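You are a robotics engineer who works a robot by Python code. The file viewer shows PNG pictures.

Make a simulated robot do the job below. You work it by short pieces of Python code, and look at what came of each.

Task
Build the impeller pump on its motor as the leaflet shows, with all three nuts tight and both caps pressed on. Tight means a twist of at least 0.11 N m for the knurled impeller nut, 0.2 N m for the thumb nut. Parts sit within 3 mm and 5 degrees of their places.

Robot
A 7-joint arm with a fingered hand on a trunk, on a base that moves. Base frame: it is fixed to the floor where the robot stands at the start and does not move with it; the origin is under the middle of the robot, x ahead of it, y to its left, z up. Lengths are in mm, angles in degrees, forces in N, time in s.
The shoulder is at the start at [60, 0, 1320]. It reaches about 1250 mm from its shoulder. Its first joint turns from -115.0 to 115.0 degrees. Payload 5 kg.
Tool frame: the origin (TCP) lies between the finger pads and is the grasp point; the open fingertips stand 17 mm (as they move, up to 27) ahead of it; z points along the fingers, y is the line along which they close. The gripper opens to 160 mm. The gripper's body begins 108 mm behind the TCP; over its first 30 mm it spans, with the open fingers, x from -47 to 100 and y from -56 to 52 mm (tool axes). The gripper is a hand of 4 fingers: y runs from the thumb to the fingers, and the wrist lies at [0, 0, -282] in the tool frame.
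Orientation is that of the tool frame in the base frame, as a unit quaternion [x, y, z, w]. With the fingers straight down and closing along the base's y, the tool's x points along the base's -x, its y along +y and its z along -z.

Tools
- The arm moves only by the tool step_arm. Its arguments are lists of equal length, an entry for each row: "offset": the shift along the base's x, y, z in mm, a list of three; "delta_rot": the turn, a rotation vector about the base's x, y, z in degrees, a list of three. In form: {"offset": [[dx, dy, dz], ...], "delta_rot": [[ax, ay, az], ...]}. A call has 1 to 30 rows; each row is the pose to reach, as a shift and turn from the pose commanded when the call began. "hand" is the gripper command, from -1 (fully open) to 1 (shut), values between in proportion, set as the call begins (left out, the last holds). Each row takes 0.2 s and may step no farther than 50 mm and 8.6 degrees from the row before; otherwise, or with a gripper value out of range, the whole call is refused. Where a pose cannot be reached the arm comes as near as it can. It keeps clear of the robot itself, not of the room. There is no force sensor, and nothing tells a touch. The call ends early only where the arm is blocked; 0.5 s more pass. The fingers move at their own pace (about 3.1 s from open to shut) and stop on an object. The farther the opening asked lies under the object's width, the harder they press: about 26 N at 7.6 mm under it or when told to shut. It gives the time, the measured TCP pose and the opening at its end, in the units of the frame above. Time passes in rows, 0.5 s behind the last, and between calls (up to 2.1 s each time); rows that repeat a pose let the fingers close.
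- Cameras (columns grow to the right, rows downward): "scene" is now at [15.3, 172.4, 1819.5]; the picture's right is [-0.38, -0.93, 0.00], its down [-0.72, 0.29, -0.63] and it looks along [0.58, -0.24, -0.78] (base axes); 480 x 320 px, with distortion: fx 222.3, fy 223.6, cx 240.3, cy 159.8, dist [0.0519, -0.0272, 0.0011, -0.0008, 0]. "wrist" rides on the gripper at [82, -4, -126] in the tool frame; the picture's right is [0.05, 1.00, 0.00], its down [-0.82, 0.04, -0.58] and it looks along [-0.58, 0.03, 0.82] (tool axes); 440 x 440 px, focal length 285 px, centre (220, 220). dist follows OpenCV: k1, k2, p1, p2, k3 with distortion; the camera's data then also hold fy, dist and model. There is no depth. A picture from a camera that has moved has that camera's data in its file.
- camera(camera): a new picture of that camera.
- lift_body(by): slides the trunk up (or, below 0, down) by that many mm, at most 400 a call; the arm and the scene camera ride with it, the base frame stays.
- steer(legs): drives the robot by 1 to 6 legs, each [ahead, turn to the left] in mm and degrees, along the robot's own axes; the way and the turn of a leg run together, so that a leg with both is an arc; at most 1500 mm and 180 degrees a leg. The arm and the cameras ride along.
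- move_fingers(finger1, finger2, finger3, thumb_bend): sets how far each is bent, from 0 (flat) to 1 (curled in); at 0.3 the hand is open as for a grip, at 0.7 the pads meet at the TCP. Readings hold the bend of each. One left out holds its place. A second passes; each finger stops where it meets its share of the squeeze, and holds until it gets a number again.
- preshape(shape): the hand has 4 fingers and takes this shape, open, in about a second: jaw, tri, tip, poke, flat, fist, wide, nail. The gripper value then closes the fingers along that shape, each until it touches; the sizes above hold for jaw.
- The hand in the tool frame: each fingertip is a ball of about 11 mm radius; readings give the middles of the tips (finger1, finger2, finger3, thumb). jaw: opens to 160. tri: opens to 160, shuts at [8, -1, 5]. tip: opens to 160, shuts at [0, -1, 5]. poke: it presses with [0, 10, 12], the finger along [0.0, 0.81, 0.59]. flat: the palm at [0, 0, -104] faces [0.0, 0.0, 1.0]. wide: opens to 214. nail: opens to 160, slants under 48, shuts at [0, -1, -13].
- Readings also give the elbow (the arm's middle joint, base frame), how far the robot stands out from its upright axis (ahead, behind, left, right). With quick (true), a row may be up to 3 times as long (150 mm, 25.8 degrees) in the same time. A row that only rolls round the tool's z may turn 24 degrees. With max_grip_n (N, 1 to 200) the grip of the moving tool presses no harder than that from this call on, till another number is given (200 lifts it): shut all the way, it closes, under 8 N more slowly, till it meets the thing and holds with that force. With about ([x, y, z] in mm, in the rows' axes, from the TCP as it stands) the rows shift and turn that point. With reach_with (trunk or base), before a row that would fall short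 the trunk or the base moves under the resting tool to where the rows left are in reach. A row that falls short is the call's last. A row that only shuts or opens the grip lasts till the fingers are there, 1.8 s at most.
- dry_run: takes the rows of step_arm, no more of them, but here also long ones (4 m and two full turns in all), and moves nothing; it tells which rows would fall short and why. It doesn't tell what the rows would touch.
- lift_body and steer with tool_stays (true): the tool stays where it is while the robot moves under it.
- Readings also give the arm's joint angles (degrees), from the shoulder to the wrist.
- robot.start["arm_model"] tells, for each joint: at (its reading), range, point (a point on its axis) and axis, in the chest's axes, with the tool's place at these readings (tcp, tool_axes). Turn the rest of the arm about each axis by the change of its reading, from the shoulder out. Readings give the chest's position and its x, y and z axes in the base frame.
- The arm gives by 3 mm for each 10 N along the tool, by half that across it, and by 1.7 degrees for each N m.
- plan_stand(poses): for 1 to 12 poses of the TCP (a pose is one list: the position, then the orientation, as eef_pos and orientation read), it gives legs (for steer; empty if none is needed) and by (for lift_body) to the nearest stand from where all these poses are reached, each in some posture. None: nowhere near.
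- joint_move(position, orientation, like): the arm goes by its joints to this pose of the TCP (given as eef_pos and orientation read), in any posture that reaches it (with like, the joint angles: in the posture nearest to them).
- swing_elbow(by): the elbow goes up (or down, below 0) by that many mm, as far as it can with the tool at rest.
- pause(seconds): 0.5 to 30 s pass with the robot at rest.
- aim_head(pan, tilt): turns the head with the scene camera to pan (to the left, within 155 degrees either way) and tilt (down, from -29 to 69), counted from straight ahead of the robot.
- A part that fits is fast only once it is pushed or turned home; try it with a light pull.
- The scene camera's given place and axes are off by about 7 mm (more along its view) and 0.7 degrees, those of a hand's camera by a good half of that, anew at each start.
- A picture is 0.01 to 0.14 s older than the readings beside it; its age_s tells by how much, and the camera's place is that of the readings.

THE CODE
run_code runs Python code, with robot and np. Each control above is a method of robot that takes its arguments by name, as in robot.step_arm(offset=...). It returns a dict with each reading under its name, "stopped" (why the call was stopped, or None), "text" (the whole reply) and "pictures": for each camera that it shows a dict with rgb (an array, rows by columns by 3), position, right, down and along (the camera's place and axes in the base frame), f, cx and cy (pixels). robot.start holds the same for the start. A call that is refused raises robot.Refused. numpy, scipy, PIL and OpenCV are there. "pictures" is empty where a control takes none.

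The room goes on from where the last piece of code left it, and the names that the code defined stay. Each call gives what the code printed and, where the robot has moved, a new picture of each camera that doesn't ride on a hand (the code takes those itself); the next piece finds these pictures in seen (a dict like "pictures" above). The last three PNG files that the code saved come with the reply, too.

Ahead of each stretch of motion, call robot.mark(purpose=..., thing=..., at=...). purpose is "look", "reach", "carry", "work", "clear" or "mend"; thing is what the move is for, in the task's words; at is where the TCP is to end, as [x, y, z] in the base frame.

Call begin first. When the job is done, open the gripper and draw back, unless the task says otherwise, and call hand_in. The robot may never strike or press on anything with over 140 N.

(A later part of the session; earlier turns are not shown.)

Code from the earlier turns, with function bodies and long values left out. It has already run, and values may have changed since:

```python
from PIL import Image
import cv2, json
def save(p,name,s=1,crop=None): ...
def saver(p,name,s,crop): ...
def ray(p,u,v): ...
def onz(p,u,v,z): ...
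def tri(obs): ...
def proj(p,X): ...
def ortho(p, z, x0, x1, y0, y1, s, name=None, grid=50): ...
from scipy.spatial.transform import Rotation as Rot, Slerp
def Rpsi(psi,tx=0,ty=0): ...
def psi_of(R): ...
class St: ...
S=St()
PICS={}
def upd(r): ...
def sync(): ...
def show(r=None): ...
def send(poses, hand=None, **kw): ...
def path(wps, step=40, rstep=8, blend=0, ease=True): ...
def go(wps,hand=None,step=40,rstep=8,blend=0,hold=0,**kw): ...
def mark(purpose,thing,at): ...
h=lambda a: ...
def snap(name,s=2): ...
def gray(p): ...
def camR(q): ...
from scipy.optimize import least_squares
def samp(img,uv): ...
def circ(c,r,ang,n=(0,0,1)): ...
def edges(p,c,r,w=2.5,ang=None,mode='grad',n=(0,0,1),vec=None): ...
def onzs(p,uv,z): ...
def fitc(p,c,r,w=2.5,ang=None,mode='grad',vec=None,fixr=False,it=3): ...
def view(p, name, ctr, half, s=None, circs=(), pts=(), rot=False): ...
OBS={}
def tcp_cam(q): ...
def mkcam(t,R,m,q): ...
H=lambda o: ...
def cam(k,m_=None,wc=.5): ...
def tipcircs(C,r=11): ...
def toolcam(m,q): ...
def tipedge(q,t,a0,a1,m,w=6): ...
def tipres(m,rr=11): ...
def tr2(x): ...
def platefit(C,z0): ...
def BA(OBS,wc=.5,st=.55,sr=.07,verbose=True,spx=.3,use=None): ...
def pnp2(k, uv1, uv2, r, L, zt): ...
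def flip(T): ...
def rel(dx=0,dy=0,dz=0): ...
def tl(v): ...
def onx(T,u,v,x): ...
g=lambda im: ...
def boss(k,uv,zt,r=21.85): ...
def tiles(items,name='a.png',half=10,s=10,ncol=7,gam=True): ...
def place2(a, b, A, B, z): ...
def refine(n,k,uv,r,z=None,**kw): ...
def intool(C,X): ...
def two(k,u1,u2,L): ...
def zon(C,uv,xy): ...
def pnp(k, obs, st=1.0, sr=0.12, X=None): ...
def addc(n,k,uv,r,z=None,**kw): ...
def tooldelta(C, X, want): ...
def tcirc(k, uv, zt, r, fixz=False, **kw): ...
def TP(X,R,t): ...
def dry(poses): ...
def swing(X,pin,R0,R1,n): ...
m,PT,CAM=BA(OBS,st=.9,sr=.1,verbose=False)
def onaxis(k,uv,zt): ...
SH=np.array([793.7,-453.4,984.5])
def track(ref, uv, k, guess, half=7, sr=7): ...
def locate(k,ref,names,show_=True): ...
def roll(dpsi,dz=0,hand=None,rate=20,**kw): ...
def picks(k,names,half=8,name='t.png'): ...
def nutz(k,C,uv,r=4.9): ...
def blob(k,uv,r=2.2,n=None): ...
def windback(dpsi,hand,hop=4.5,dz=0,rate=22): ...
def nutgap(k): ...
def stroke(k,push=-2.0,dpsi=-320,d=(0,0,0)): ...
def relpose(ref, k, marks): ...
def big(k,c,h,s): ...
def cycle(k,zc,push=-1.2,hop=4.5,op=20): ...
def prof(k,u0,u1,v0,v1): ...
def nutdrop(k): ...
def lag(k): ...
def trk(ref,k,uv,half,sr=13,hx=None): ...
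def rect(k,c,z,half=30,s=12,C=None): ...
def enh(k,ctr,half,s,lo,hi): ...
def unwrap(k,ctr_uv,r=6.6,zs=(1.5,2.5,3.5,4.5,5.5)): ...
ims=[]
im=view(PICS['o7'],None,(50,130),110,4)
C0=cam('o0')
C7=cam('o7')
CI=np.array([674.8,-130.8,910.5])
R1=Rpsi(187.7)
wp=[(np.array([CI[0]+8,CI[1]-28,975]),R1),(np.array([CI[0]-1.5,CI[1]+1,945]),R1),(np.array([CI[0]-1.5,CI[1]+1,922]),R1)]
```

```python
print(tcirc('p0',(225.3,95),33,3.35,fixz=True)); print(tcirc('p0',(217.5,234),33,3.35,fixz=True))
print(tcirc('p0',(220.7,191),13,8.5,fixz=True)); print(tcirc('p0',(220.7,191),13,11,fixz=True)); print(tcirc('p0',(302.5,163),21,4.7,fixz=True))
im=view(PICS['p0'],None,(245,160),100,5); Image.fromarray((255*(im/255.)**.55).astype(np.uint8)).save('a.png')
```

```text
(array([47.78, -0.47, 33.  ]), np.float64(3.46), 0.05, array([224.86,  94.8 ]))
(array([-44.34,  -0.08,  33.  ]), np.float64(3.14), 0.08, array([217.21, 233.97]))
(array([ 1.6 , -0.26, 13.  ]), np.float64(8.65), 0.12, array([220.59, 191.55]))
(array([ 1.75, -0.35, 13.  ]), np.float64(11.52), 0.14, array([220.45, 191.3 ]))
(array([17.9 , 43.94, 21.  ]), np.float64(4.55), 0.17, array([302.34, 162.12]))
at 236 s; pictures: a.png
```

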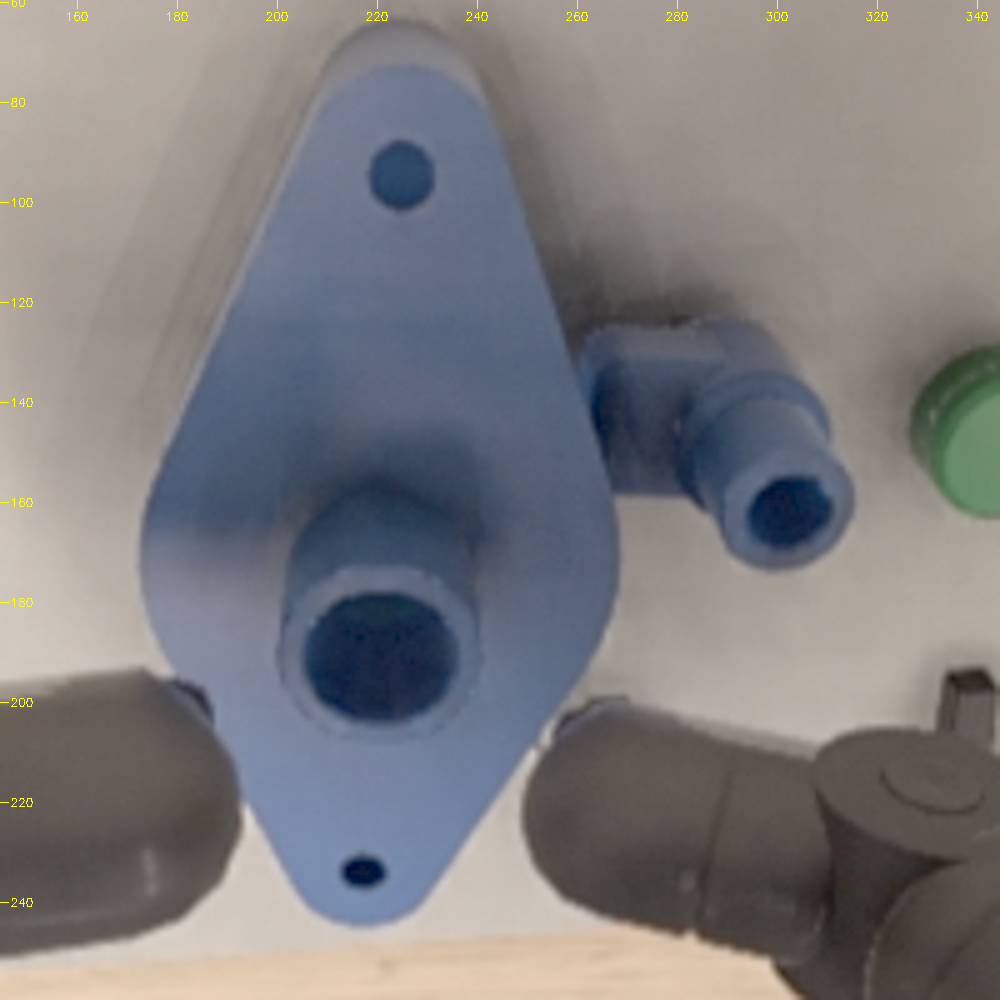

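```python
p=tl([1.3,0,0])
go([(np.array([p[0],p[1],913]),R1),(np.array([p[0],p[1],904.3]),R1)],step=9)
snap('p1',0)
def cas(k,zt=None,u1=None,u2=None,L=92.1,pr=True):
    T=toolcam(m,PICS[k])
    if u1 is None: u1=proj(T,[46.3,0,zt])[0]; u2=proj(T,[-45.8,0,zt])[0]
    c1,c2,info,u1,u2=pnp2(k,u1,u2,3.3,L,zt)
    if pr: print(k,'holes',np.round(c1,2),np.round(c2,2),'mid',np.round((c1+c2)/2,2),'yaw %.2f'%np.degrees(np.arctan2(c1[1]-c2[1],c1[0]-c2[0])),np.round(info,2),np.round(u1,2),np.round(u2,2))
    return c1,c2,u1,u2
cas('p1',15); print(tcirc('p1',tuple(proj(toolcam(m,PICS['p1']),[.3,0,-5])[0]),-5,8.65))
im=view(PICS['p1'],None,(245,180),100,5); Image.fromarray((255*(im/255.)**.55).astype(np.uint8)).save('a.png')
```

```text
t 236.7 pos [676.1, -131.1, 906.2] psi -172.4 z-axis [-0. -0. -1.] err [ 1.5 -1.5  1.9] open 25.5 nail stop None
   tips [[30.0, 124.1, -15.1], [1.1, 23.7, -12.0], [-29.9, 124.6, -15.1], [0.0, -26.3, -14.1]] bend [0.01, 0.69, 0.02, 0.53] j [65.3, 76.2, 63.0, 122.2, 88.1, -60.1, -43.5]
p1 holes [45.09  0.15 15.98] [-47.01   0.58  15.98] mid [-0.96  0.36 15.98] yaw -0.27 [3.46 3.22 0.04 0.07] [226.38 108.91] [217.86 253.12]
(array([-2.89,  0.38, -1.1 ]), np.float64(8.65), 0.09, array([221.45, 212.5 ]))
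at 237 s; pictures: scene, a.png
```

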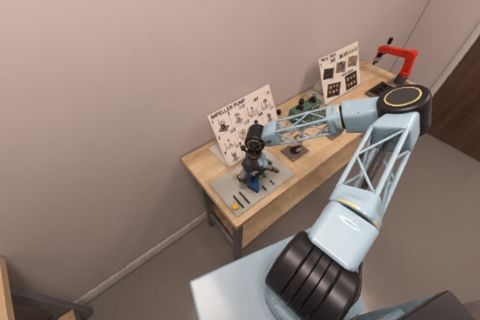

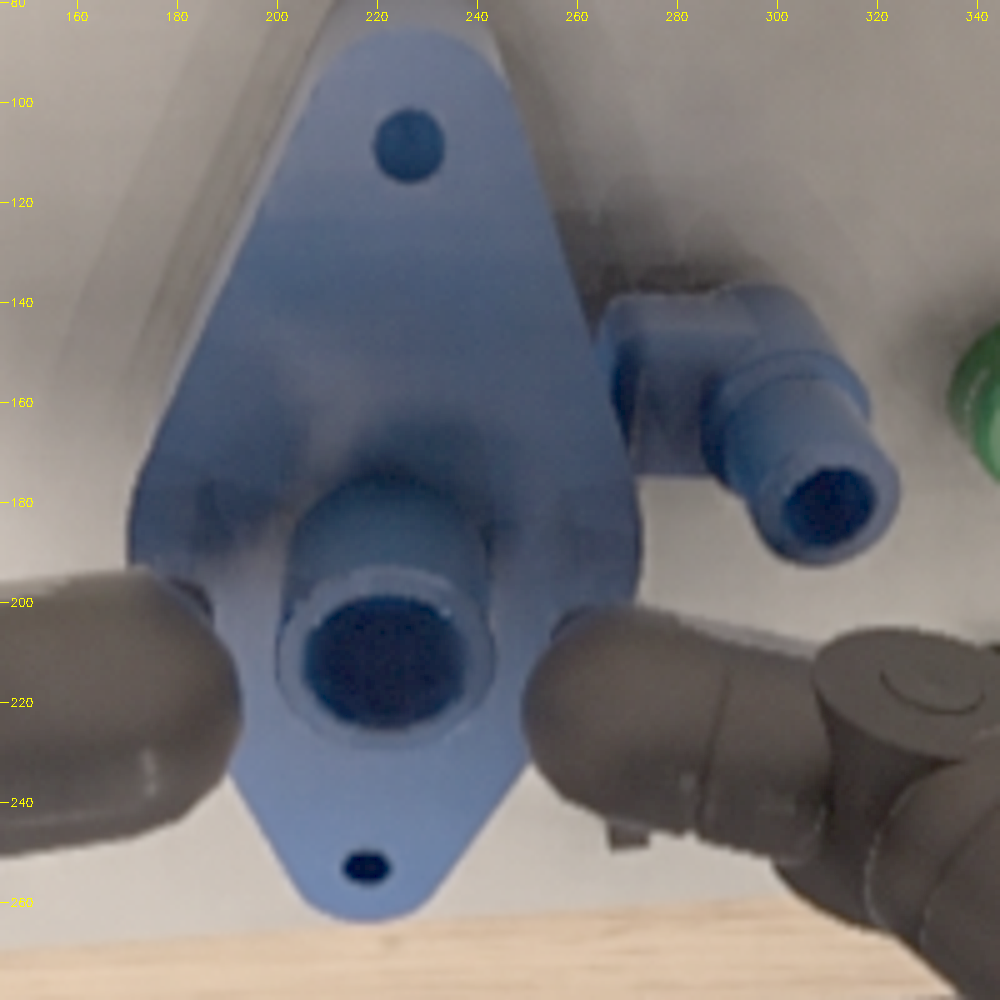

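```python
p=tl([-0.9,0.3,0.8])
go([(p,R1)],hand=H(19),max_grip_n=200)
go([(p,R1)],hand=1,max_grip_n=13,hold=1)
snap('p2',0); cas('p2',15)
mark('carry','blue casing',[SH[0],SH[1],997])
go([(rel(dz=16),R1)],step=6)
snap('p3',0); cas('p3',15.5)
ims=[view(PICS[k],None,(245,180),100,4) for k in ['p2','p3']]; im=np.hstack(ims); Image.fromarray((255*(im/255.)**.55).astype(np.uint8)).save('a.png')
```

```text
t 237.3 pos [675.6, -131.4, 904.9] psi -172.4 z-axis [-0. -0. -1.] err [ 1.9 -1.4  1.4] open 21.6 nail stop None
   tips [[29.8, 122.6, -13.3], [-0.1, 19.0, -13.6], [-30.3, 124.0, -13.8], [0.2, -21.2, -15.5]] bend [0.03, 0.71, 0.02, 0.56] j [65.4, 76.2, 62.9, 122.3, 87.9, -60.0, -43.5]
t 238.3 pos [675.7, -131.6, 907.1] psi -172.4 z-axis [-0.  0. -1.] err [ 2.  -1.6  3.6] open 14.7 nail stop None
   tips [[28.9, 107.9, -1.5], [-0.3, 17.1, -11.8], [-30.2, 105.6, -0.4], [0.7, -21.1, -13.9]] bend [0.15, 0.72, 0.16, 0.56] j [65.4, 76.1, 63.0, 122.3, 88.0, -60.0, -43.5]
p2 holes [46.55 -1.09 15.87] [-45.55  -0.77  15.87] mid [ 0.5  -0.93 15.87] yaw -0.20 [3.49 3.22 0.04 0.08] [223.96 105.6 ] [215.93 251.5 ]
t 239.6 pos [675.1, -131.0, 919.8] psi -172.4 z-axis [-0.  0. -1.] err [ 1.4 -1.   0.3] open 11.9 nail stop None
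   tips [[30.3, 100.8, 2.9], [0.6, 17.0, -10.9], [-29.5, 103.4, 2.3], [-0.2, -20.6, -13.1]] bend [0.22, 0.72, 0.18, 0.57] j [65.7, 74.9, 64.0, 122.9, 89.5, -60.3, -43.9]
p3 holes [47.08 -1.12 13.44] [-45.02  -0.65  13.44] mid [ 1.03 -0.89 13.44] yaw -0.29 [3.39 3.23 0.04 0.06] [224.04 105.73] [216.1 253.4]
at 240 s; pictures: scene, a.png
```

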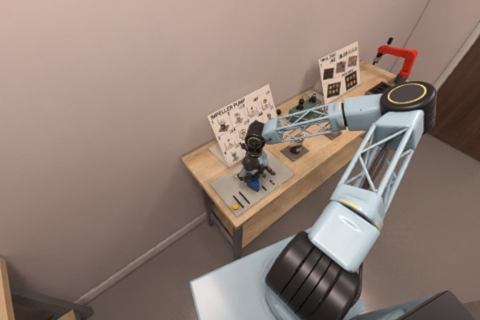

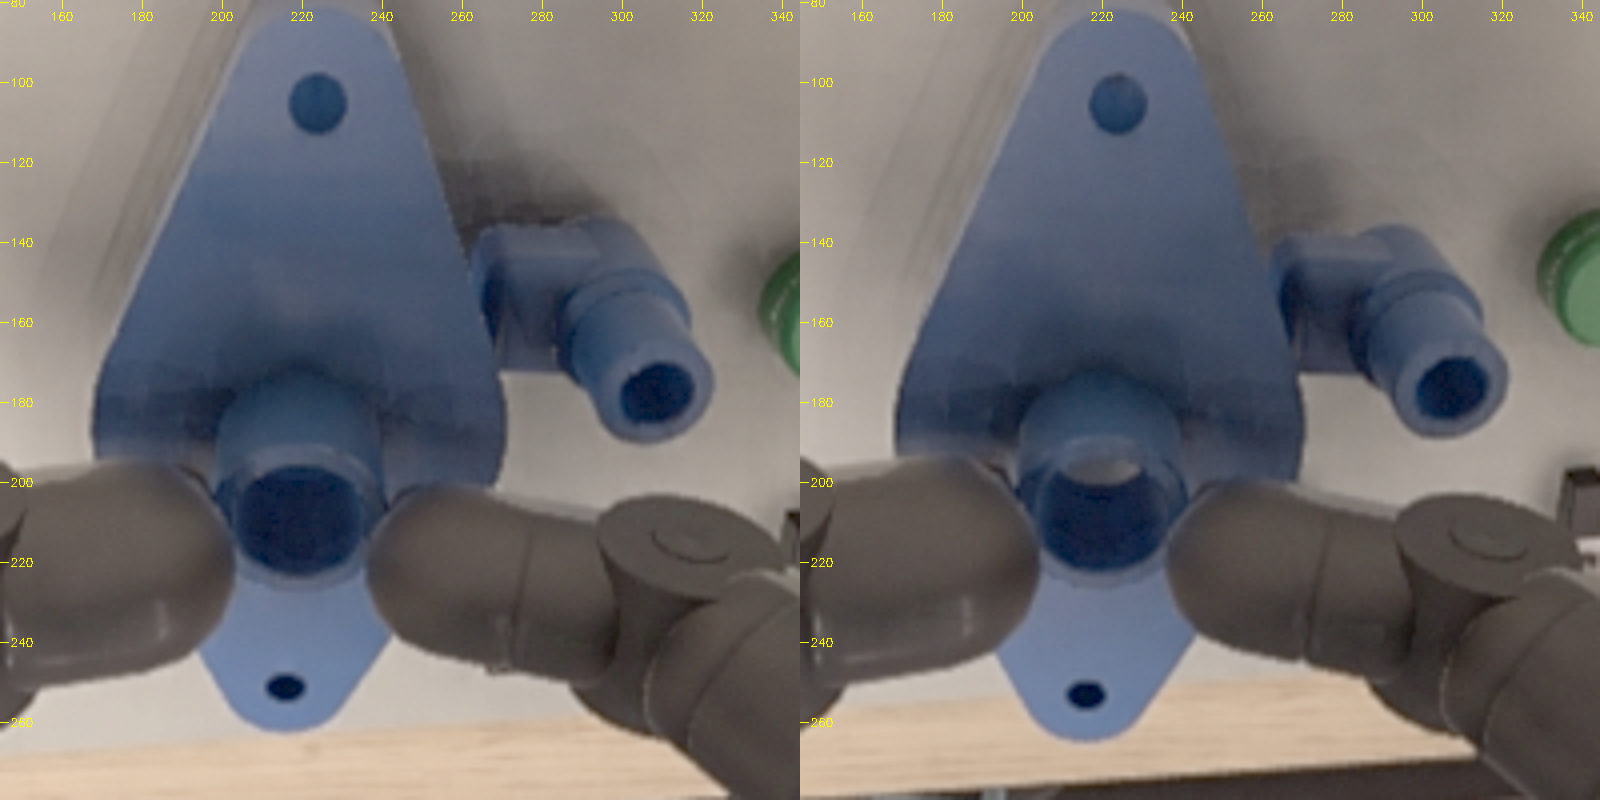

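```python
def cfit(k,x0,circs,prior=(3,3,3,3,3,3),w=2.0,it=4,pr=True):
    # model of level circles (centre, r, angles) in the part's frame (z down); pose x=(t, rotvec deg) in tool frame
    T=toolcam(m,PICS[k]); img=np.asarray(PICS[k]['rgb']).astype(float); x=np.array(x0,float)
    W=lambda x,P:Rot.from_rotvec(np.radians(x[3:6])).apply(P)+x[:3]
    for i in range(it):
        D=[]
        for ci,(c,r,an) in enumerate(circs):
            a=np.radians(np.array(an,float)); P=lambda a,r=r,c=c:np.array(c)+np.stack([r*np.cos(a),r*np.sin(a),0*a],1)
            u=proj(T,W(x,P(a))); t=proj(T,W(x,P(a+.01)))-u; t/=np.linalg.norm(t,axis=1)[:,None]; nn=np.stack([t[:,1],-t[:,0]],1)
            s=np.arange(-w,w+.01,.05) if i<2 else np.arange(-1.2,1.21,.05); Q=u[:,None]+s[None,:,None]*nn[:,None]
            g_=np.linalg.norm(samp(img,Q+.6*nn[:,None])-samp(img,Q-.6*nn[:,None]),axis=2); j=g_.argmax(1); ok=(j>0)&(j<len(s)-1)
            if ok.sum()<3: continue
            D.append((ci,np.array(c),r,a[ok],Q[np.arange(len(j)),j][ok],nn[ok],np.sqrt(np.minimum(g_.max(1)[ok]/15,1.5))))
        def f(y):
            o=[]
            for ci,c,r,a,q,nn,wt in D:
                rr=r+y[6+ci]; o.append(np.sum((proj(T,W(y,c+np.stack([rr*np.cos(a),rr*np.sin(a),0*a],1)))-q)*nn,1)*wt/.15)
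            return np.r_[np.concatenate(o),(y[:6]-x0)/np.array(prior),y[6:]/.05]
        o=least_squares(f,np.r_[x,np.zeros(len(circs))],loss='soft_l1'); x=o.x[:6]
    sd=np.sqrt(np.diag(np.linalg.inv(o.jac.T@o.jac)))[:6]
    if pr: print(k,'pose',np.round(x,2),'sd',np.round(sd,2),'dr',np.round(o.x[6:],2),'res %.2f'%(np.median(np.abs(o.fun))*.15))
    return x
def cdraw(k,x,circs,ctr,half,s,name=None,gam=.55):
    T=toolcam(m,PICS[k]); pts=[]
    im=view(PICS[k],None,ctr,half,s); im=(255*(im/255.)**gam).astype(np.uint8); x0,y0=int(round(ctr[0]-half)),int(round(ctr[1]-half))
    for c,r,an in circs:
        a=np.radians(np.array(an,float)); u=proj(T,Rot.from_rotvec(np.radians(x[3:6])).apply(np.array(c)+np.stack([r*np.cos(a),r*np.sin(a),0*a],1))+x[:3])
        for q in (u-[x0,y0]+.5)*s: cv2.circle(im,(int(q[0]),int(q[1])),1,(255,255,0),-1)
    if name: Image.fromarray(im).save(name)
    return im
A=range(0,360,8)
for k,zt in [('p0',33),('p1',16)]:
    c1,c2,_,_=cas(k,zt); mid=(c1+c2)/2; T=toolcam(m,PICS[k]); Rm=Rot.from_rotvec([0,0,np.arctan2(c1[1]-c2[1],c1[0]-c2[0])])
    for nm,c,r,an in [('inl',(0,0,-20),8.6,A),('inlo',(0,0,-20),11.4,A),('out',(16.2,44.2,-12),4.55,A),('outo',(16.2,44.2,-12),7.5,range(100,300,8)),('end',(46,0,0),10,range(-60,61,6)),('end2',(-46,0,0),10,range(120,241,6)),('endb',(46,0,34),10,range(-50,51,6)),('side',(0,0,0),29.6,list(range(72,109,3))+list(range(-108,-71,3)))]:
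        cc,rr,e,_=tcirc(k,tuple(proj(T,mid+Rm.apply(c))[0]),mid[2]+c[2],r,fixz=True,ang=an); print('  ',nm,np.round(Rm.inv().apply(cc-mid),2),rr,e)
```

```text
p0 holes [47.79 -0.48 32.96] [-44.31  -0.08  32.96] mid [ 1.74 -0.28 32.96] yaw -0.24 [3.46 3.14 0.05 0.08] [224.86  94.8 ] [217.21 233.97]
   inl [ -0.11   0.04 -20.  ] 8.65 0.1
   inlo [  0.06  -0.04 -20.  ] 11.52 0.1
   out [ 15.95  44.27 -12.  ] 4.57 0.15
   outo [ 16.09  43.98 -12.  ] 7.45 0.06
   end [47.95  1.14  0.  ] 10.12 0.14
   end2 [-48.31   0.73   0.  ] 9.27 0.39
   endb [38.15  1.54 34.  ] 9.11 0.32
   side [-0.01  0.    0.  ] 29.42 0.06
p1 holes [45.09  0.15 15.98] [-47.01   0.58  15.98] mid [-0.96  0.36 15.98] yaw -0.27 [3.46 3.22 0.04 0.07] [226.38 108.91] [217.86 253.12]
   inl [  0.05  -0.09 -20.  ] 8.44 0.11
   inlo [  0.28  -0.13 -20.  ] 11.47 0.09
   out [ 15.97  44.35 -12.  ] 4.64 0.05
   outo [ 16.12  43.9  -12.  ] 7.47 0.12
   end [44.92 -0.2   0.  ] 11.79 0.13
   end2 [-43.16  -2.8    0.  ] 8.5 0.23
   endb [44.16 -0.52 34.  ] 16.29 0.09
   side [-0.12  0.    0.  ] 29.43 0.06
at 240 s; pictures: none, as the robot has not moved
```

```python
NS=list(range(-50,51,6))+list(range(130,231,6))
CC=[((46.05,0,0),3.46,A),((-46.05,0,0),3.2,A),((0,0,-20),8.5,NS),((0,0,-20),11.47,range(-50,51,6)),((15.97,44.33,-12),4.62,A),((16.1,43.93,-12),7.46,range(100,300,8)),((0,0,0),29.43,list(range(72,103,3))+list(range(-102,-71,3))),((46.05,0,0),10.9,range(-60,61,6)),((-46.05,0,0),10.9,range(120,241,6))]
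x1=cfit('p1',[-.96,.36,16,0,0,-.27],CC); x2=cfit('p2',[.5,-.93,15.9,0,0,-.2],CC); x3=cfit('p3',[.5,-.9,15.9,0,-2,-.2],CC)
Image.fromarray(np.hstack([cdraw('p1',x1,CC,(245,170),100,4),cdraw('p3',x3,CC,(245,170),100,4)])).save('a.png')
```

```text
p1 pose [-0.98  0.38 16.04 -0.04 -0.05 -0.27] sd [0.02 0.01 0.04 0.06 0.03 0.01] dr [ 0.01  0.02 -0.05  0.16  0.03 -0.16 -0.01 -0.35 -0.59] res 0.11
p2 pose [ 0.5  -0.89 15.91  0.29 -0.01 -0.23] sd [0.02 0.01 0.04 0.06 0.04 0.02] dr [ 0.03  0.03  0.05  0.14  0.03 -0.05 -0.03 -0.33 -0.58] res 0.12
p3 pose [-0.35 -0.79 17.07  0.7  -2.64 -0.19] sd [0.02 0.01 0.04 0.07 0.04 0.02] dr [ 0.06  0.01  0.21  0.24  0.01 -0.09 -0.03 -0.37 -0.58] res 0.14
at 240 s; pictures: a.png
```

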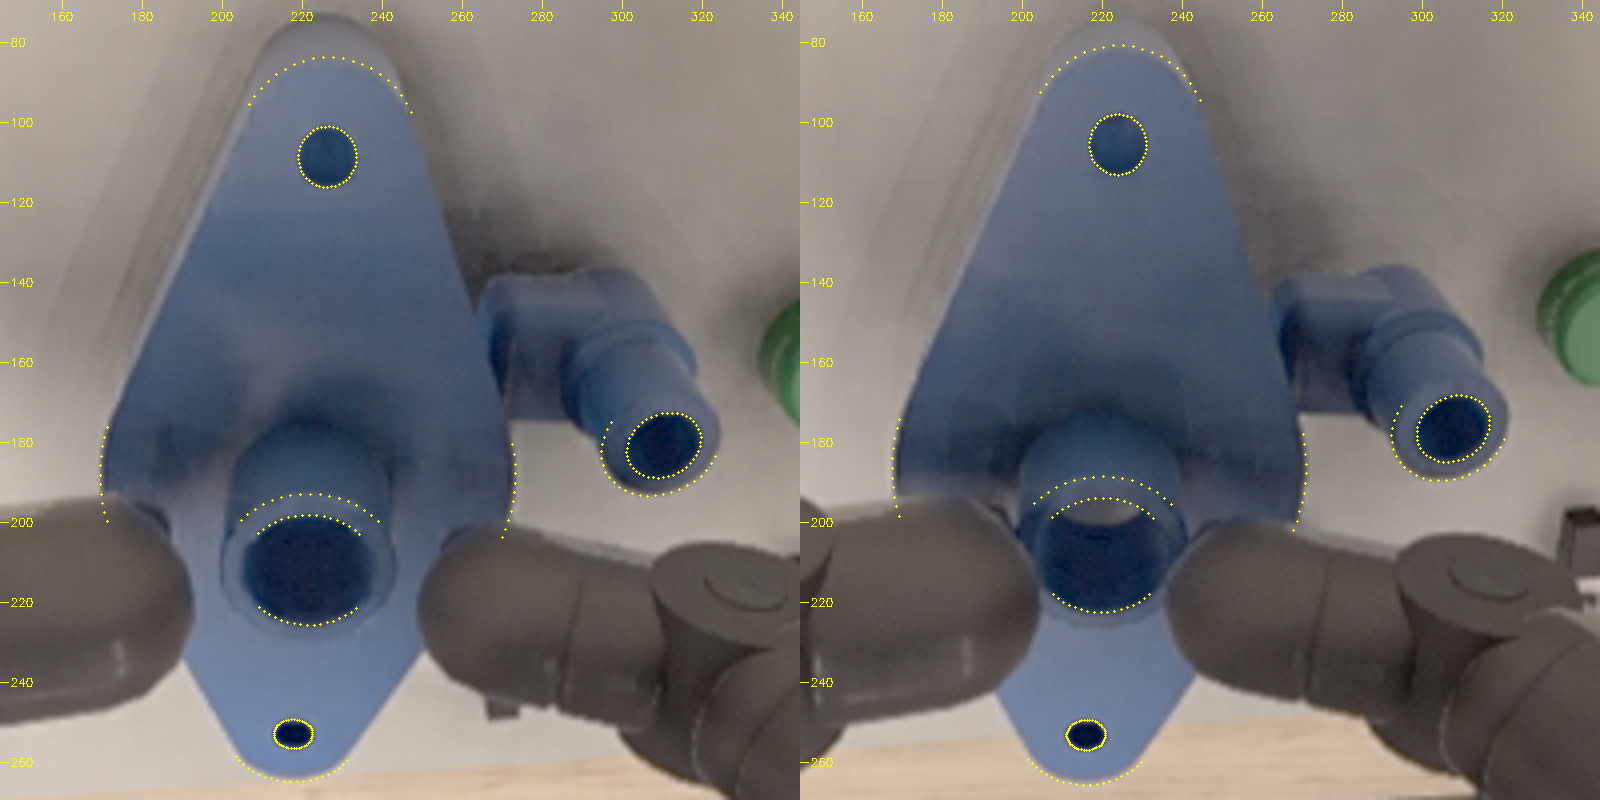

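```python
CC[7]=((46.05,0,0),10.5,range(-60,61,6)); CC[8]=((-46.05,0,0),10.3,range(120,241,6)); CC[3]=((0,0,-20),11.63,range(-50,51,6)); CC[5]=((16.1,43.93,-12),7.33,range(100,300,8))
snap('p4',0); x4=cfit('p4',x3,CC)
R2=Rpsi(105.8)
if abs(x4[2]-x3[2])<.5:
    go([(rel(dz=40),R1),(np.array([735,-290,1068]),Rpsi(125)),(np.array([792.5,-452.5,1068]),R2),(np.array([792.5,-452.5,1054]),R2)],blend=12,step=22,rstep=6); S.psi=105.8
    snap('p5'); x5=cfit('p5',x4,CC)
```

```text
p4 pose [-0.33 -0.81 17.    0.7  -2.62 -0.2 ] sd [0.02 0.01 0.04 0.07 0.04 0.02] dr [ 0.05  0.02  0.2   0.06  0.02  0.01 -0.04 -0.   -0.02] res 0.12
t 244.5 pos [794.3, -454.6, 1055.4] psi 105.9 z-axis [-0.  0. -1.] err [ 1.8 -2.1  1.4] open 11.8 nail stop None
   tips [[30.5, 94.3, 3.7], [0.6, 17.0, -10.9], [-29.5, 103.4, 2.3], [-0.2, -20.6, -13.1]] bend [0.27, 0.72, 0.18, 0.57] j [72.1, 70.0, 66.6, 83.8, 113.9, -70.5, -12.6]
p5 pose [-0.32 -0.93 17.48  1.18 -2.44 -0.26] sd [0.03 0.01 0.05 0.06 0.04 0.02] dr [ 0.03  0.01  0.32 -0.21 -0.1   0.04 -0.01  0.02  0.05] res 0.13
at 245 s; pictures: scene, w_p5.png
```

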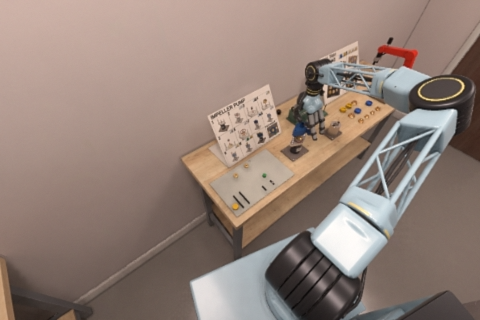

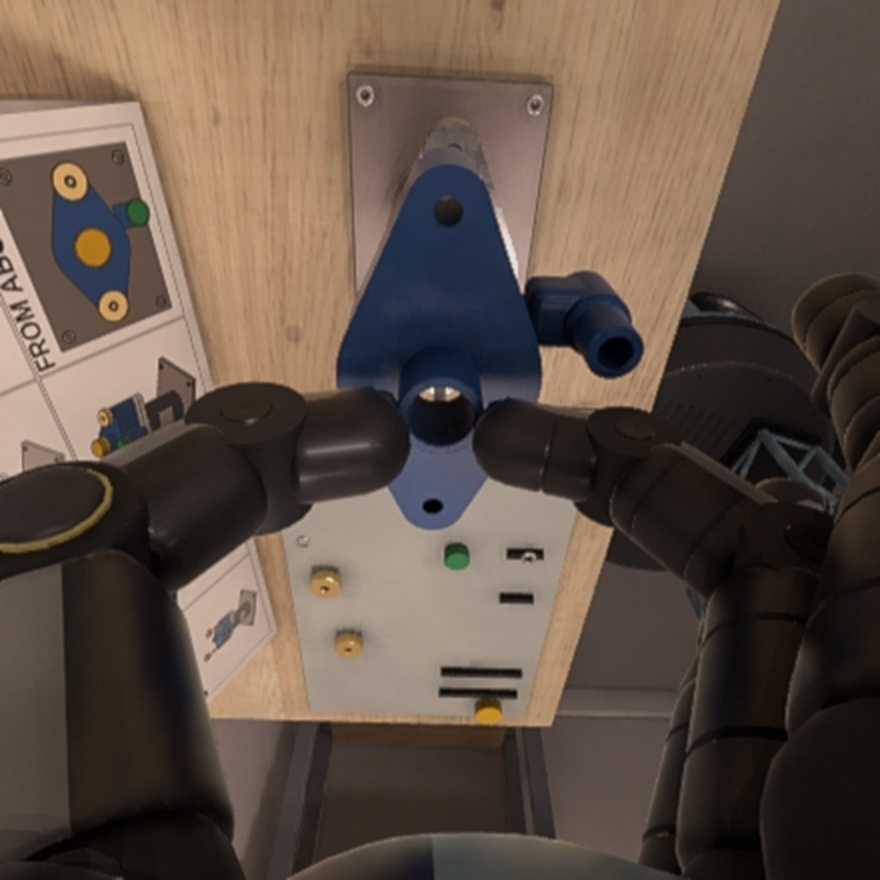

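```python
print({n:list(v.keys()) for n,v in OBS.items()})
C=cam('p5')
im=view(PICS['p5'],None,(225,75),50,9,pts=[proj(C,[[806.3,-497.5,z] for z in (994.5,980,965,947.5)])]); Image.fromarray((255*(im/255.)**.6).astype(np.uint8)).save('a.png')
```

```text
{'oring': ['w0', 'a1', 'a2', 'a3', 'e0', 'h5'], 'washB': ['w0', 'a1', 'a2', 'a3', 'e0', 'h5'], 'tnutA': ['w0', 'a1', 'a2', 'a3', 'h5'], 'tnutB': ['w0', 'a3', 'a4'], 'inut': ['a2', 'a3', 'e0'], 'green': ['a1', 'a3', 'f1', 'h5'], 'seal': ['a3', 'w0', 'a1', 'e0', 'f1'], 'inlet': ['w0', 'a3'], 'outlet': ['w0', 'a1', 'a3'], 'chole': ['w0', 'a1', 'a3', 'a4'], 'ph1': ['a1', 'a3', 'a4', 'b1'], 'ph2': ['a3', 'a4', 'b1'], 'pc': ['a3', 'a4', 'b1'], 'matb': ['e0', 'e1', 'a2', 'a1', 'w0'], 'bs': ['e1', 'a2', 'a1', 'w0', 'e2', 'f1', 'f0'], 'sL': ['e0', 'e1', 'a2', 'a1', 'w0', 'e2', 'h5'], 'sR': ['e0', 'e1', 'a1', 'w0', 'f0', 'h5'], 'sh': ['e0', 'a1', 'w0', 'f0'], 'bs2': ['e0', 'a1', 'w0', 'e2', 'f1', 'f0', 'g0'], 'bs3': ['e0', 'a1', 'w0', 'f1', 'g0', 'h5'], 'gs': ['e0', 'e1', 'f0'], 'os': ['e0', 'e1', 'e2', 'f0'], 'imp': ['e0', 'a1', 'w0', 'g0', 'g1', 'h5'], 'matc': ['e0', 'e1', 'a1', 'w0', 'g0', 'g1'], 'seal2': ['g0', 'g1']}
at 245 s; pictures: a.png
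```

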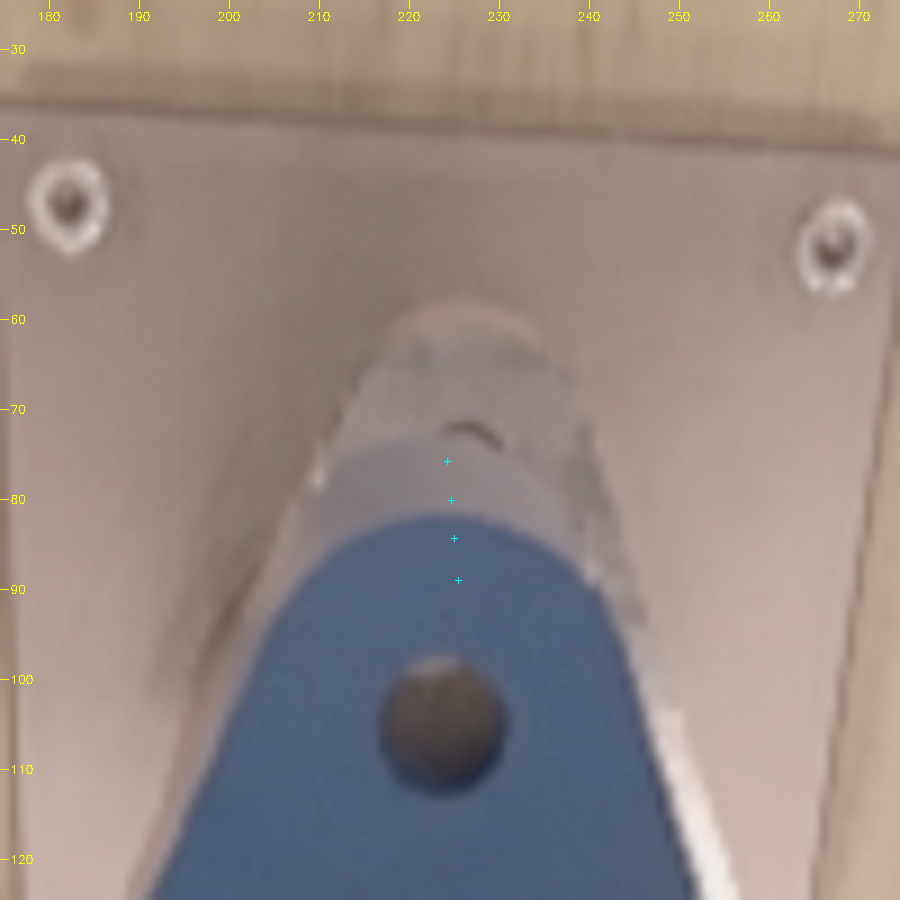

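```python
def patch(C,X,half,res,n=(0,0,1)):
    n=np.array(n,float); a=np.cross(n,[0,1,0]); a/=np.linalg.norm(a); b=np.cross(n,a)
    xs=np.arange(-half,half+1e-6,res); U,V=np.meshgrid(xs,xs); P=np.array(X)+U.reshape(-1,1)*a+V.reshape(-1,1)*b
    uv=proj(C,P).astype(np.float32).reshape(U.shape+(2,))
    ok=uv.min()>0 and uv.max()<439
    return cv2.remap(np.asarray(C['rgb']).astype(np.float32),uv[...,0],uv[...,1],cv2.INTER_CUBIC),a,b,ok
def ptrack(Cr,C,X,half,sr=5,res=.2,n=(0,0,1)):
    A_,a,b,ok=patch(Cr,X,half,res,n); B,_,_,ok2=patch(C,X,half+sr,res,n)
    if not(ok and ok2): return None,0
    Rr=cv2.matchTemplate(B,A_,cv2.TM_CCOEFF_NORMED); _,v,_,l=cv2.minMaxLoc(Rr); d=np.array(l)*res-sr
    if np.abs(d).max()>sr-res: return None,0
    return proj(C,np.array(X)+d[0]*a+d[1]*b)[0],v
Cr=CAM['o4']
ln=np.array([-np.cos(np.radians(15.5))*np.cos(np.radians(35)),-np.sin(np.radians(15.5))*np.cos(np.radians(35)),np.sin(np.radians(35))])
def onleaf(C,u,v):
    o,d=ray(C,u,v); return o+d*((np.array([887.5,-257.5,856])-o)@ln)/(d@ln)
F={}
for n,uv,z,hf in [('bs4',(169.5,55),860.5,7),('bs3',(280.7,61.3),860.5,7),('c1',(159,41.5),858,6),('c2',(292,48.5),858,6),('green',(229.5,322),866,14),('tA',(154,336),867,17),('tB',(168,366),867,17),('wB',(140,312),857,10),('wA',(270,319),863,20),('bar2',(264,341),862,22),('yel',(247.5,399),866,20),('knot',(257,8),852.3,8)]:
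    F[n]=(onz(Cr,*uv,z),hf,(0,0,1))
for n,uv,hf in [('lg',(26.5,130),12),('ls1',(10.5,95.5),7),('ls2',(45,183),7),('ln',(12,189),9)]:
    F[n]=(onleaf(Cr,*uv),hf,ln)
VS=['o4','n4','o5','o6','o7','h5','p5','n3']
CM={k:(CAM[k] if k in('o4','h5') else cam(k)) for k in VS}
OB={}
for n,(X,hf,nn) in F.items():
    OB[n]={'o4':proj(Cr,X)[0]}
    for k in VS[1:]:
        u,v=ptrack(Cr,CM[k],X,hf,n=nn,sr=5 if nn is not ln else 4)
        if v>.75: OB[n][k]=u
    print(n,np.round(X,1),list(OB[n].keys()))
tiles([(n,k,OB[n][k]) for n in OB for k in ('o4','p5') if 'p5' in OB[n]],'t.png',half=10,s=7)
```

```text
bs4 [ 848.3 -496.1  860.5] ['o4', 'n4', 'o5', 'o6', 'p5', 'n3']
bs3 [ 769.1 -518.8  860.5] ['o4', 'n4', 'o5', 'o6', 'h5', 'p5', 'n3']
c1 [ 857.7 -501.7  858. ] ['o4', 'n4', 'o5', 'o6', 'h5', 'p5', 'n3']
c2 [ 764.4 -528.8  858. ] ['o4', 'n4', 'o5', 'o6', 'h5', 'p5', 'n3']
green [ 698.5 -212.2  866. ] ['o4', 'n4', 'o5', 'o6', 'o7', 'h5', 'p5', 'n3']
tA [ 789.9 -147.4  867. ] ['o4', 'n4', 'o5', 'o6', 'o7', 'h5', 'p5', 'n3']
tB [752.4 -72.  867. ] ['o4', 'n4', 'o5', 'o6', 'o7', 'h5', 'p5', 'n3']
wB [ 818.  -181.6  857. ] ['o4', 'n4', 'o5', 'o6', 'o7', 'h5', 'p5', 'n3']
wA [ 646.7 -232.5  863. ] ['o4', 'n4', 'o5', 'o6', 'o7', 'h5', 'p5', 'n3']
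bar2 [ 631.9 -179.4  862. ] ['o4', 'n4', 'o5', 'o6', 'o7', 'h5', 'p5', 'n3']
yel [586.5  -1.3 866. ] ['o4', 'n4', 'o5', 'o7', 'h5', 'p5', 'n3']
knot [ 797.6 -542.9  852.3] ['o4']
lg [ 943.3 -410.2  874.5] ['o4', 'n4', 'o7', 'h5', 'p5', 'n3']
ls1 [ 951.9 -435.1  876.8] ['o4']
ls2 [ 930.2 -364.   874.1] ['o4', 'n4', 'o5', 'o6', 'o7', 'h5', 'p5', 'n3']
ln [ 945.9 -364.8  895.4] ['o4']
at 245 s; pictures: t.png
```

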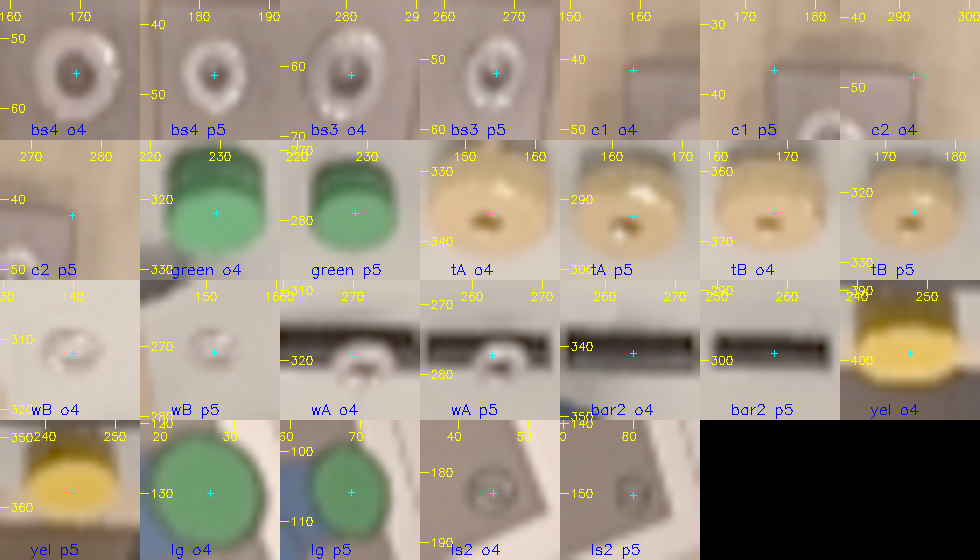

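```python
L=[]
for n,X in [('sR',[806.3,-497.5,994.5]),('sL',[780.9,-408.9,994.4])]:
    OB[n]={}
    for k in ['o4','n4','n3','o5','o6','o7','h5']:
        C=CM[k]; u=proj(C,X)[0]
        if u.min()<12 or u.max()>428: continue
        try:
            c,r,e,_=fitc(C,X,2.25,w=2.2 if n=='sR' else 1.5,fixr=(n=='sL')); u=proj(C,c)[0]; print(n,k,np.round(c,2),round(r,2),round(e,2)); OB[n][k]=u; L.append((n,k,u))
        except Exception as ex: print(n,k,ex)
tiles(L,'t.png',half=10,s=9)
```

```text
sR o4 [ 805.82 -497.33  994.5 ] 1.94 0.04
sR n4 [ 804.86 -497.5   994.5 ] 1.9 0.02
sR n3 [ 805.79 -497.17  994.5 ] 2.89 0.14
sR o5 [ 806.23 -496.87  994.5 ] 2.69 0.17
sR o6 [ 805.83 -496.8   994.5 ] 2.6 0.2
sR h5 [ 806.12 -497.26  994.5 ] 1.91 0.05
sL o4 [ 780.35 -408.13  994.4 ] 2.25 0.23
sL n4 [ 779.38 -408.17  994.4 ] 2.25 0.17
sL n3 [ 779.24 -408.22  994.4 ] 2.25 0.16
sL o5 [ 781.26 -408.75  994.4 ] 2.25 0.07
sL o6 [ 780.89 -409.08  994.4 ] 2.25 0.11
sL o7 [ 779.7  -408.63  994.4 ] 2.25 0.11
sL h5 [ 780.13 -408.45  994.4 ] 2.25 0.13
at 245 s; pictures: t.png
```

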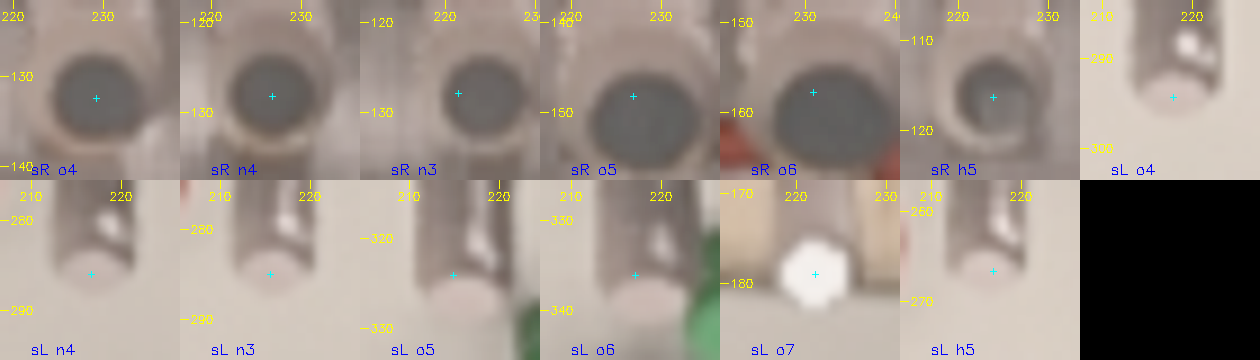

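```python
adj={('sR','n3'):(2.8,.5),('sR','o5'):(1.3,2.6),('sR','o6'):(2.2,2.9),('sL','o5'):(1.3,2.6),('sL','o6'):(1.2,2.4),('sL','n4'):(.5,0),('sL','n3'):(.3,0),('sL','o4'):(.1,0)}
L=[]
for n in ['sR','sL']:
    for k in list(OB[n]):
        u=OB[n][k]+np.array(adj.get((n,k),(0,0))); C=CM[k]
        if n=='sR' or k=='o7':
            c,r,e,_=fitc(C,onz(C,*u,994.5),1.95,w=1.3); u=proj(C,c)[0]; print(n,k,round(r,2),round(e,2))
        OB[n][k]=u; L.append((n,k,u))
tiles(L,'t.png',half=10,s=9)
def lba(OB,X0,vs,st=.7,sr=.1,spx=.25,pri={}):
    names=[n for n in OB if len([k for k in OB[n] if k in vs])>1]; B={k:cam(k) for k in vs}
    idx={k:[i for i,n in enumerate(names) if k in OB[n]] for k in vs}; uv={k:np.array([OB[names[i]][k] for i in idx[k]]) for k in vs}
    XX=np.array([X0[n] for n in names],float)
    def un(x):
        d=x[:6*len(vs)].reshape(-1,6); X=x[6*len(vs):].reshape(-1,3)
        return d,X,{k:mkcam(B[k]['tcp']+d[i,:3],Rot.from_rotvec(np.radians(d[i,3:]))*B[k]['R'],m,PICS[k]) for i,k in enumerate(vs)}
    def f(x):
        d,X,C=un(x); r=np.concatenate([((proj(C[k],X[idx[k]])-uv[k])/spx).ravel() for k in vs]); r=np.sign(r)*np.sqrt(4*(np.sqrt(1+r*r/2)-1))
        return np.r_[r,(d[:,:3]/st).ravel(),(d[:,3:]/sr).ravel(),((X-XX)/[5,5,2]).ravel()]
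    o=least_squares(f,np.r_[np.zeros(6*len(vs)),XX.ravel()],method='lm'); d,X,C=un(o.x)
    for i,k in enumerate(vs): print(k,np.round(d[i],2),'rms %.2f'%np.sqrt(np.mean((proj(C[k],X[idx[k]])-uv[k])**2)),np.round(C[k]['tcp'],2))
    return dict(zip(names,X)),C,o,un,names
X0={n:F[n][0] for n in F}; X0.update(sR=[806,-497.3,994.5],sL=[780.5,-408.7,994.5])
XL,CL,o,un,names=lba(OB,X0,VS)
print({n:np.round(v,1).tolist() for n,v in XL.items()})
cov=np.linalg.inv(o.jac.T@o.jac); sm=np.random.multivariate_normal(o.x,cov,200); q=[]
for x in sm:
    d,X,C=un(x); q.append(np.r_[intool(C['p5'],X[names.index('sR')]),intool(C['p5'],X[names.index('sL')])])
print('studs in tool',np.round(intool(CL['p5'],XL['sR']),2),np.round(intool(CL['p5'],XL['sL']),2),np.round(np.std(q,0),2),np.linalg.norm(XL['sR']-XL['sL']))
W=lambda x,P:Rot.from_rotvec(np.radians(x[3:6])).apply(P)+x[:3]
print('bottom holes',np.round(W(x5,[[46.05,0,34.2],[-46.05,0,34.2]]),2))
```

```text
sR o4 1.93 0.04
sR n4 1.9 0.04
sR n3 1.89 0.01
sR o5 1.93 0.03
sR o6 1.93 0.03
sR h5 1.88 0.04
sL o7 2.14 0.07
o4 [ 0.07  0.72  0.31 -0.01 -0.    0.01] rms 0.07 [ 793.4  -453.34  976.1 ]
n4 [ 0.42  0.44 -0.27  0.   -0.06 -0.03] rms 0.10 [ 793.   -454.27  983.01]
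o5 [-0.36 -0.89 -0.02  0.01 -0.    0.02] rms 0.11 [ 792.2  -452.56  955.02]
o6 [ 0.16 -0.82  0.24  0.03 -0.    0.01] rms 0.12 [ 793.46 -452.54  948.79]
o7 [ 0.17 -0.22  0.02 -0.1  -0.07  0.02] rms 0.09 [ 779.2  -404.65 1017.56]
h5 [-1.08  0.61  0.82  0.07  0.15 -0.06] rms 0.15 [ 792.08 -453.91  997.64]
p5 [ 0.17 -0.08 -0.97  0.02 -0.    0.04] rms 0.12 [ 794.53 -453.97 1054.33]
n3 [ 0.64  0.21 -0.08 -0.02 -0.03 -0.03] rms 0.07 [ 792.32 -454.91  984.03]
{'bs4': [847.6, -495.8, 860.5], 'bs3': [768.4, -518.5, 860.6], 'c1': [857.0, -501.4, 857.9], 'c2': [763.6, -528.5, 858.0], 'green': [698.1, -213.2, 866.6], 'tA': [789.4, -151.0, 869.0], 'tB': [752.3, -75.5, 868.6], 'wB': [817.3, -182.0, 857.3], 'wA': [645.3, -230.9, 861.9], 'bar2': [630.2, -177.2, 860.5], 'yel': [585.0, 1.5, 864.9], 'lg': [944.3, -408.3, 871.2], 'ls2': [930.0, -363.1, 872.9], 'sR': [805.6, -497.8, 996.7], 'sL': [780.1, -409.4, 995.5]}
studs in tool [45.25  1.43 57.53] [-46.73   1.61  58.93] [0.43 0.26 1.27 0.55 0.24 0.64] 91.9814583959417
bottom holes [[ 44.23  -1.86  53.59]
 [-47.78  -1.4   49.68]]
at 245 s; pictures: t.png
```

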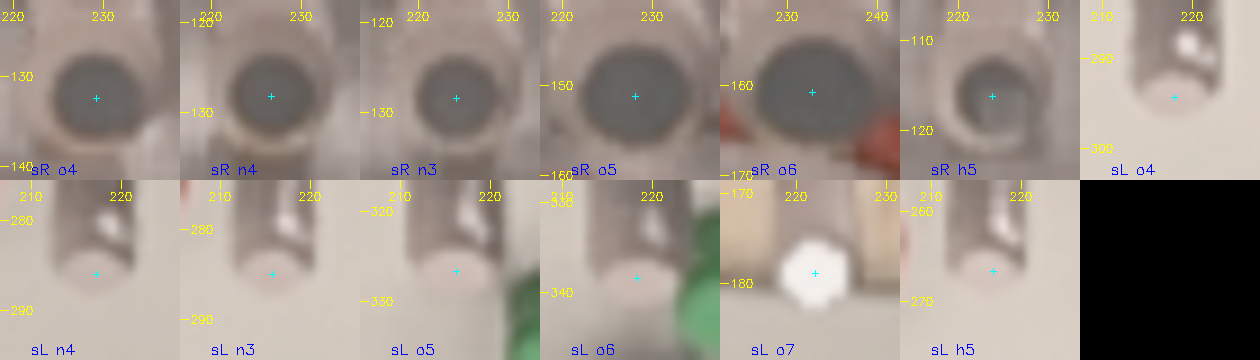

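```python
ST=(XL['sR']+XL['sL'])/2; ST[2]=995.8; dd=XL['sL']-XL['sR']; PS=np.degrees(np.arctan2(dd[1],dd[0])); print(ST,PS)
def loc2(k):
    C=cam(k); ob={}
    for n,(X,hf,nn) in F.items():
        if n not in XL: continue
        u,v=ptrack(CL['p5'],C,XL[n],hf,n=nn,sr=5)
        if v>.8: ob[n]=u+(OB[n]['p5']-proj(CL['p5'],XL[n])[0])*0
    return pnp(k,ob,st=.8,sr=.1,X=XL)
def want(C,x,zb,level=True):
    Rc=Rot.from_rotvec(np.radians(x[3:6])); Rt=Rpsi(PS)*Rc.inv() if level else C['R']
    pt=np.array([ST[0],ST[1],zb])-Rt.apply(W(x,[0,0,34.2]))
    return S.cp+pt-C['tcp'],(Rt*C['R'].inv())*S.cR
def rep(k,x):
    C=CAM[k]; B=C['tcp']+C['R'].apply(W(x,[[46.05,0,34.2],[-46.05,0,34.2]])); Rs=Rpsi(PS)
    print('near hole - stud',np.round(Rs.inv().apply(B[0]-[*XL['sR'][:2],995.8]),2),'far',np.round(Rs.inv().apply(B[1]-[*XL['sL'][:2],995.8]),2),'tilt',np.round(np.degrees((Rs.inv()*C['R']*Rot.from_rotvec(np.radians(x[3:6]))).as_rotvec()),2),'bottom z',np.round(B[:,2],1))
CAM['p5']=CL['p5']; rep('p5',x5)
p,R=want(CL['p5'],x5,999.3); print(p,np.degrees((R*S.cR.inv()).as_rotvec()))
go([(p,R)],step=2,rstep=1)
snap('p6',0); x6=cfit('p6',x5,CC); loc2('p6'); rep('p6',x6)
cdraw('p6',x6,CC,(245,150),120,4,'a.png');
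```

```text
[ 792.83 -453.58  995.8 ] 106.05952436071979
near hole - stud [-1.   -3.29 -4.86] far [-1.03 -3.02 -8.93] tilt [ 1.17 -2.54 -0.14] bottom z [1000.7 1004.7]
[ 790.13 -451.86 1050.66] [-2.76  0.43 -0.14]
t 245.9 pos [791.4, -453.3, 1050.7] psi 106.0 z-axis [-0.01 -0.05 -1.  ] err [ 1.3 -1.4  0. ] open 12.0 nail stop None
   tips [[30.5, 94.3, 3.7], [0.6, 17.0, -10.9], [-29.5, 103.4, 2.3], [-0.2, -20.6, -13.1]] bend [0.27, 0.72, 0.18, 0.57] j [71.6, 68.9, 65.2, 85.7, 111.7, -69.4, -10.2]
p6 pose [-0.84 -0.57 17.14 -1.51 -4.58 -0.12] sd [0.03 0.01 0.05 0.07 0.04 0.02] dr [ 0.08  0.    0.29  0.01 -0.08  0.09 -0.06 -0.08 -0.  ] res 0.13
pnp p6 tcp [ 792.3  -453.42 1049.99] d [ 0.08  0.4  -0.37 -0.04 -0.03  0.05] res [[-0.1, 0.1], [0.1, -0.0], [-0.1, 0.1], [-0.1, -0.1], [0.2, -0.1], [-0.1, -0.1], [-0.0, 0.1], [0.1, -0.0], [-0.0, 0.2], [-0.0, -0.0], [0.0, -0.2], [0.0, 0.1], [-0.0, -0.0]]
near hole - stud [-1.48  1.87 -1.31] far [-1.56  1.73 -4.45] tilt [-2.62 -1.95  0.04] bottom z [ 997.1 1000.2]
at 246 s; pictures: scene, a.png
```

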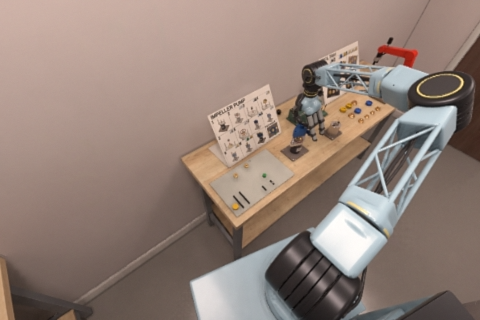

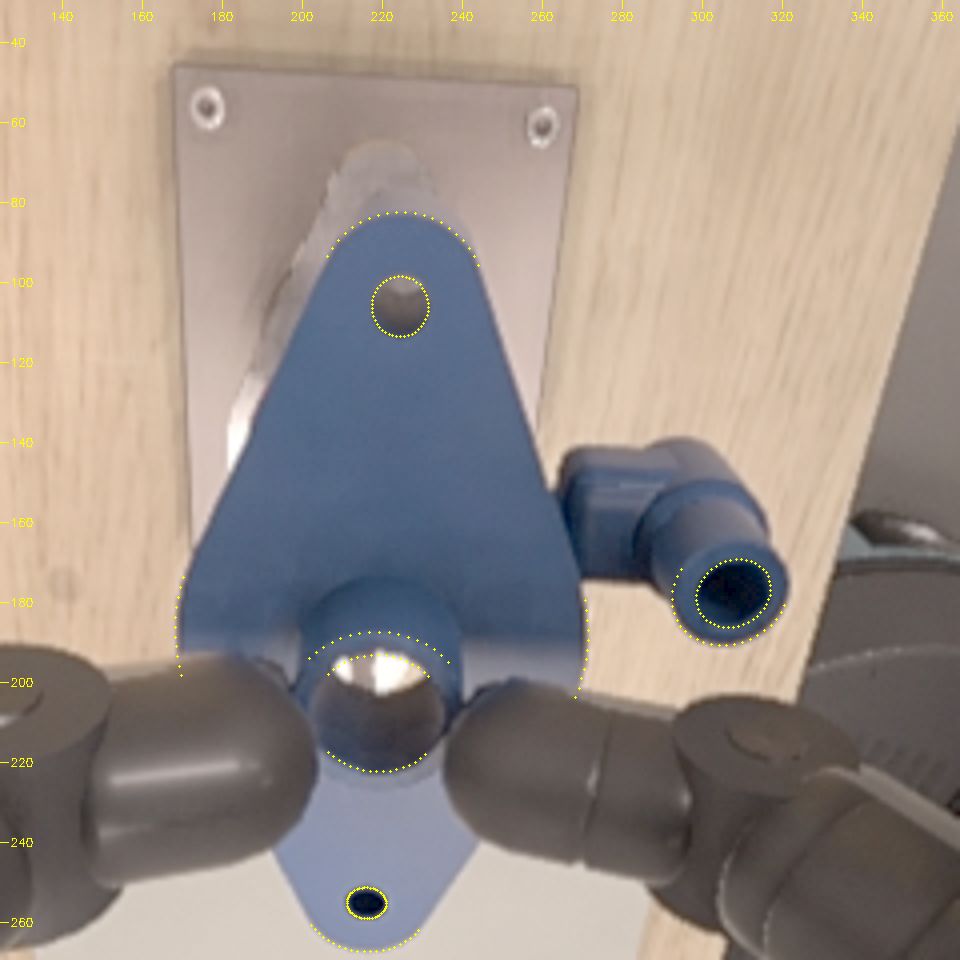

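```python
a=[cdraw(k,x,CC,(265,190),66,6,gam=.45) for k,x in [('p5',x5),('p6',x6)]]
b=[(255*(view(PICS[k],None,(265,190),66,6)/255.)**.45).astype(np.uint8) for k in ['p5','p6']]
Image.fromarray(np.vstack([np.hstack(a),np.hstack(b)])).save('a.png')
```

```text
at 246 s; pictures: a.png
```

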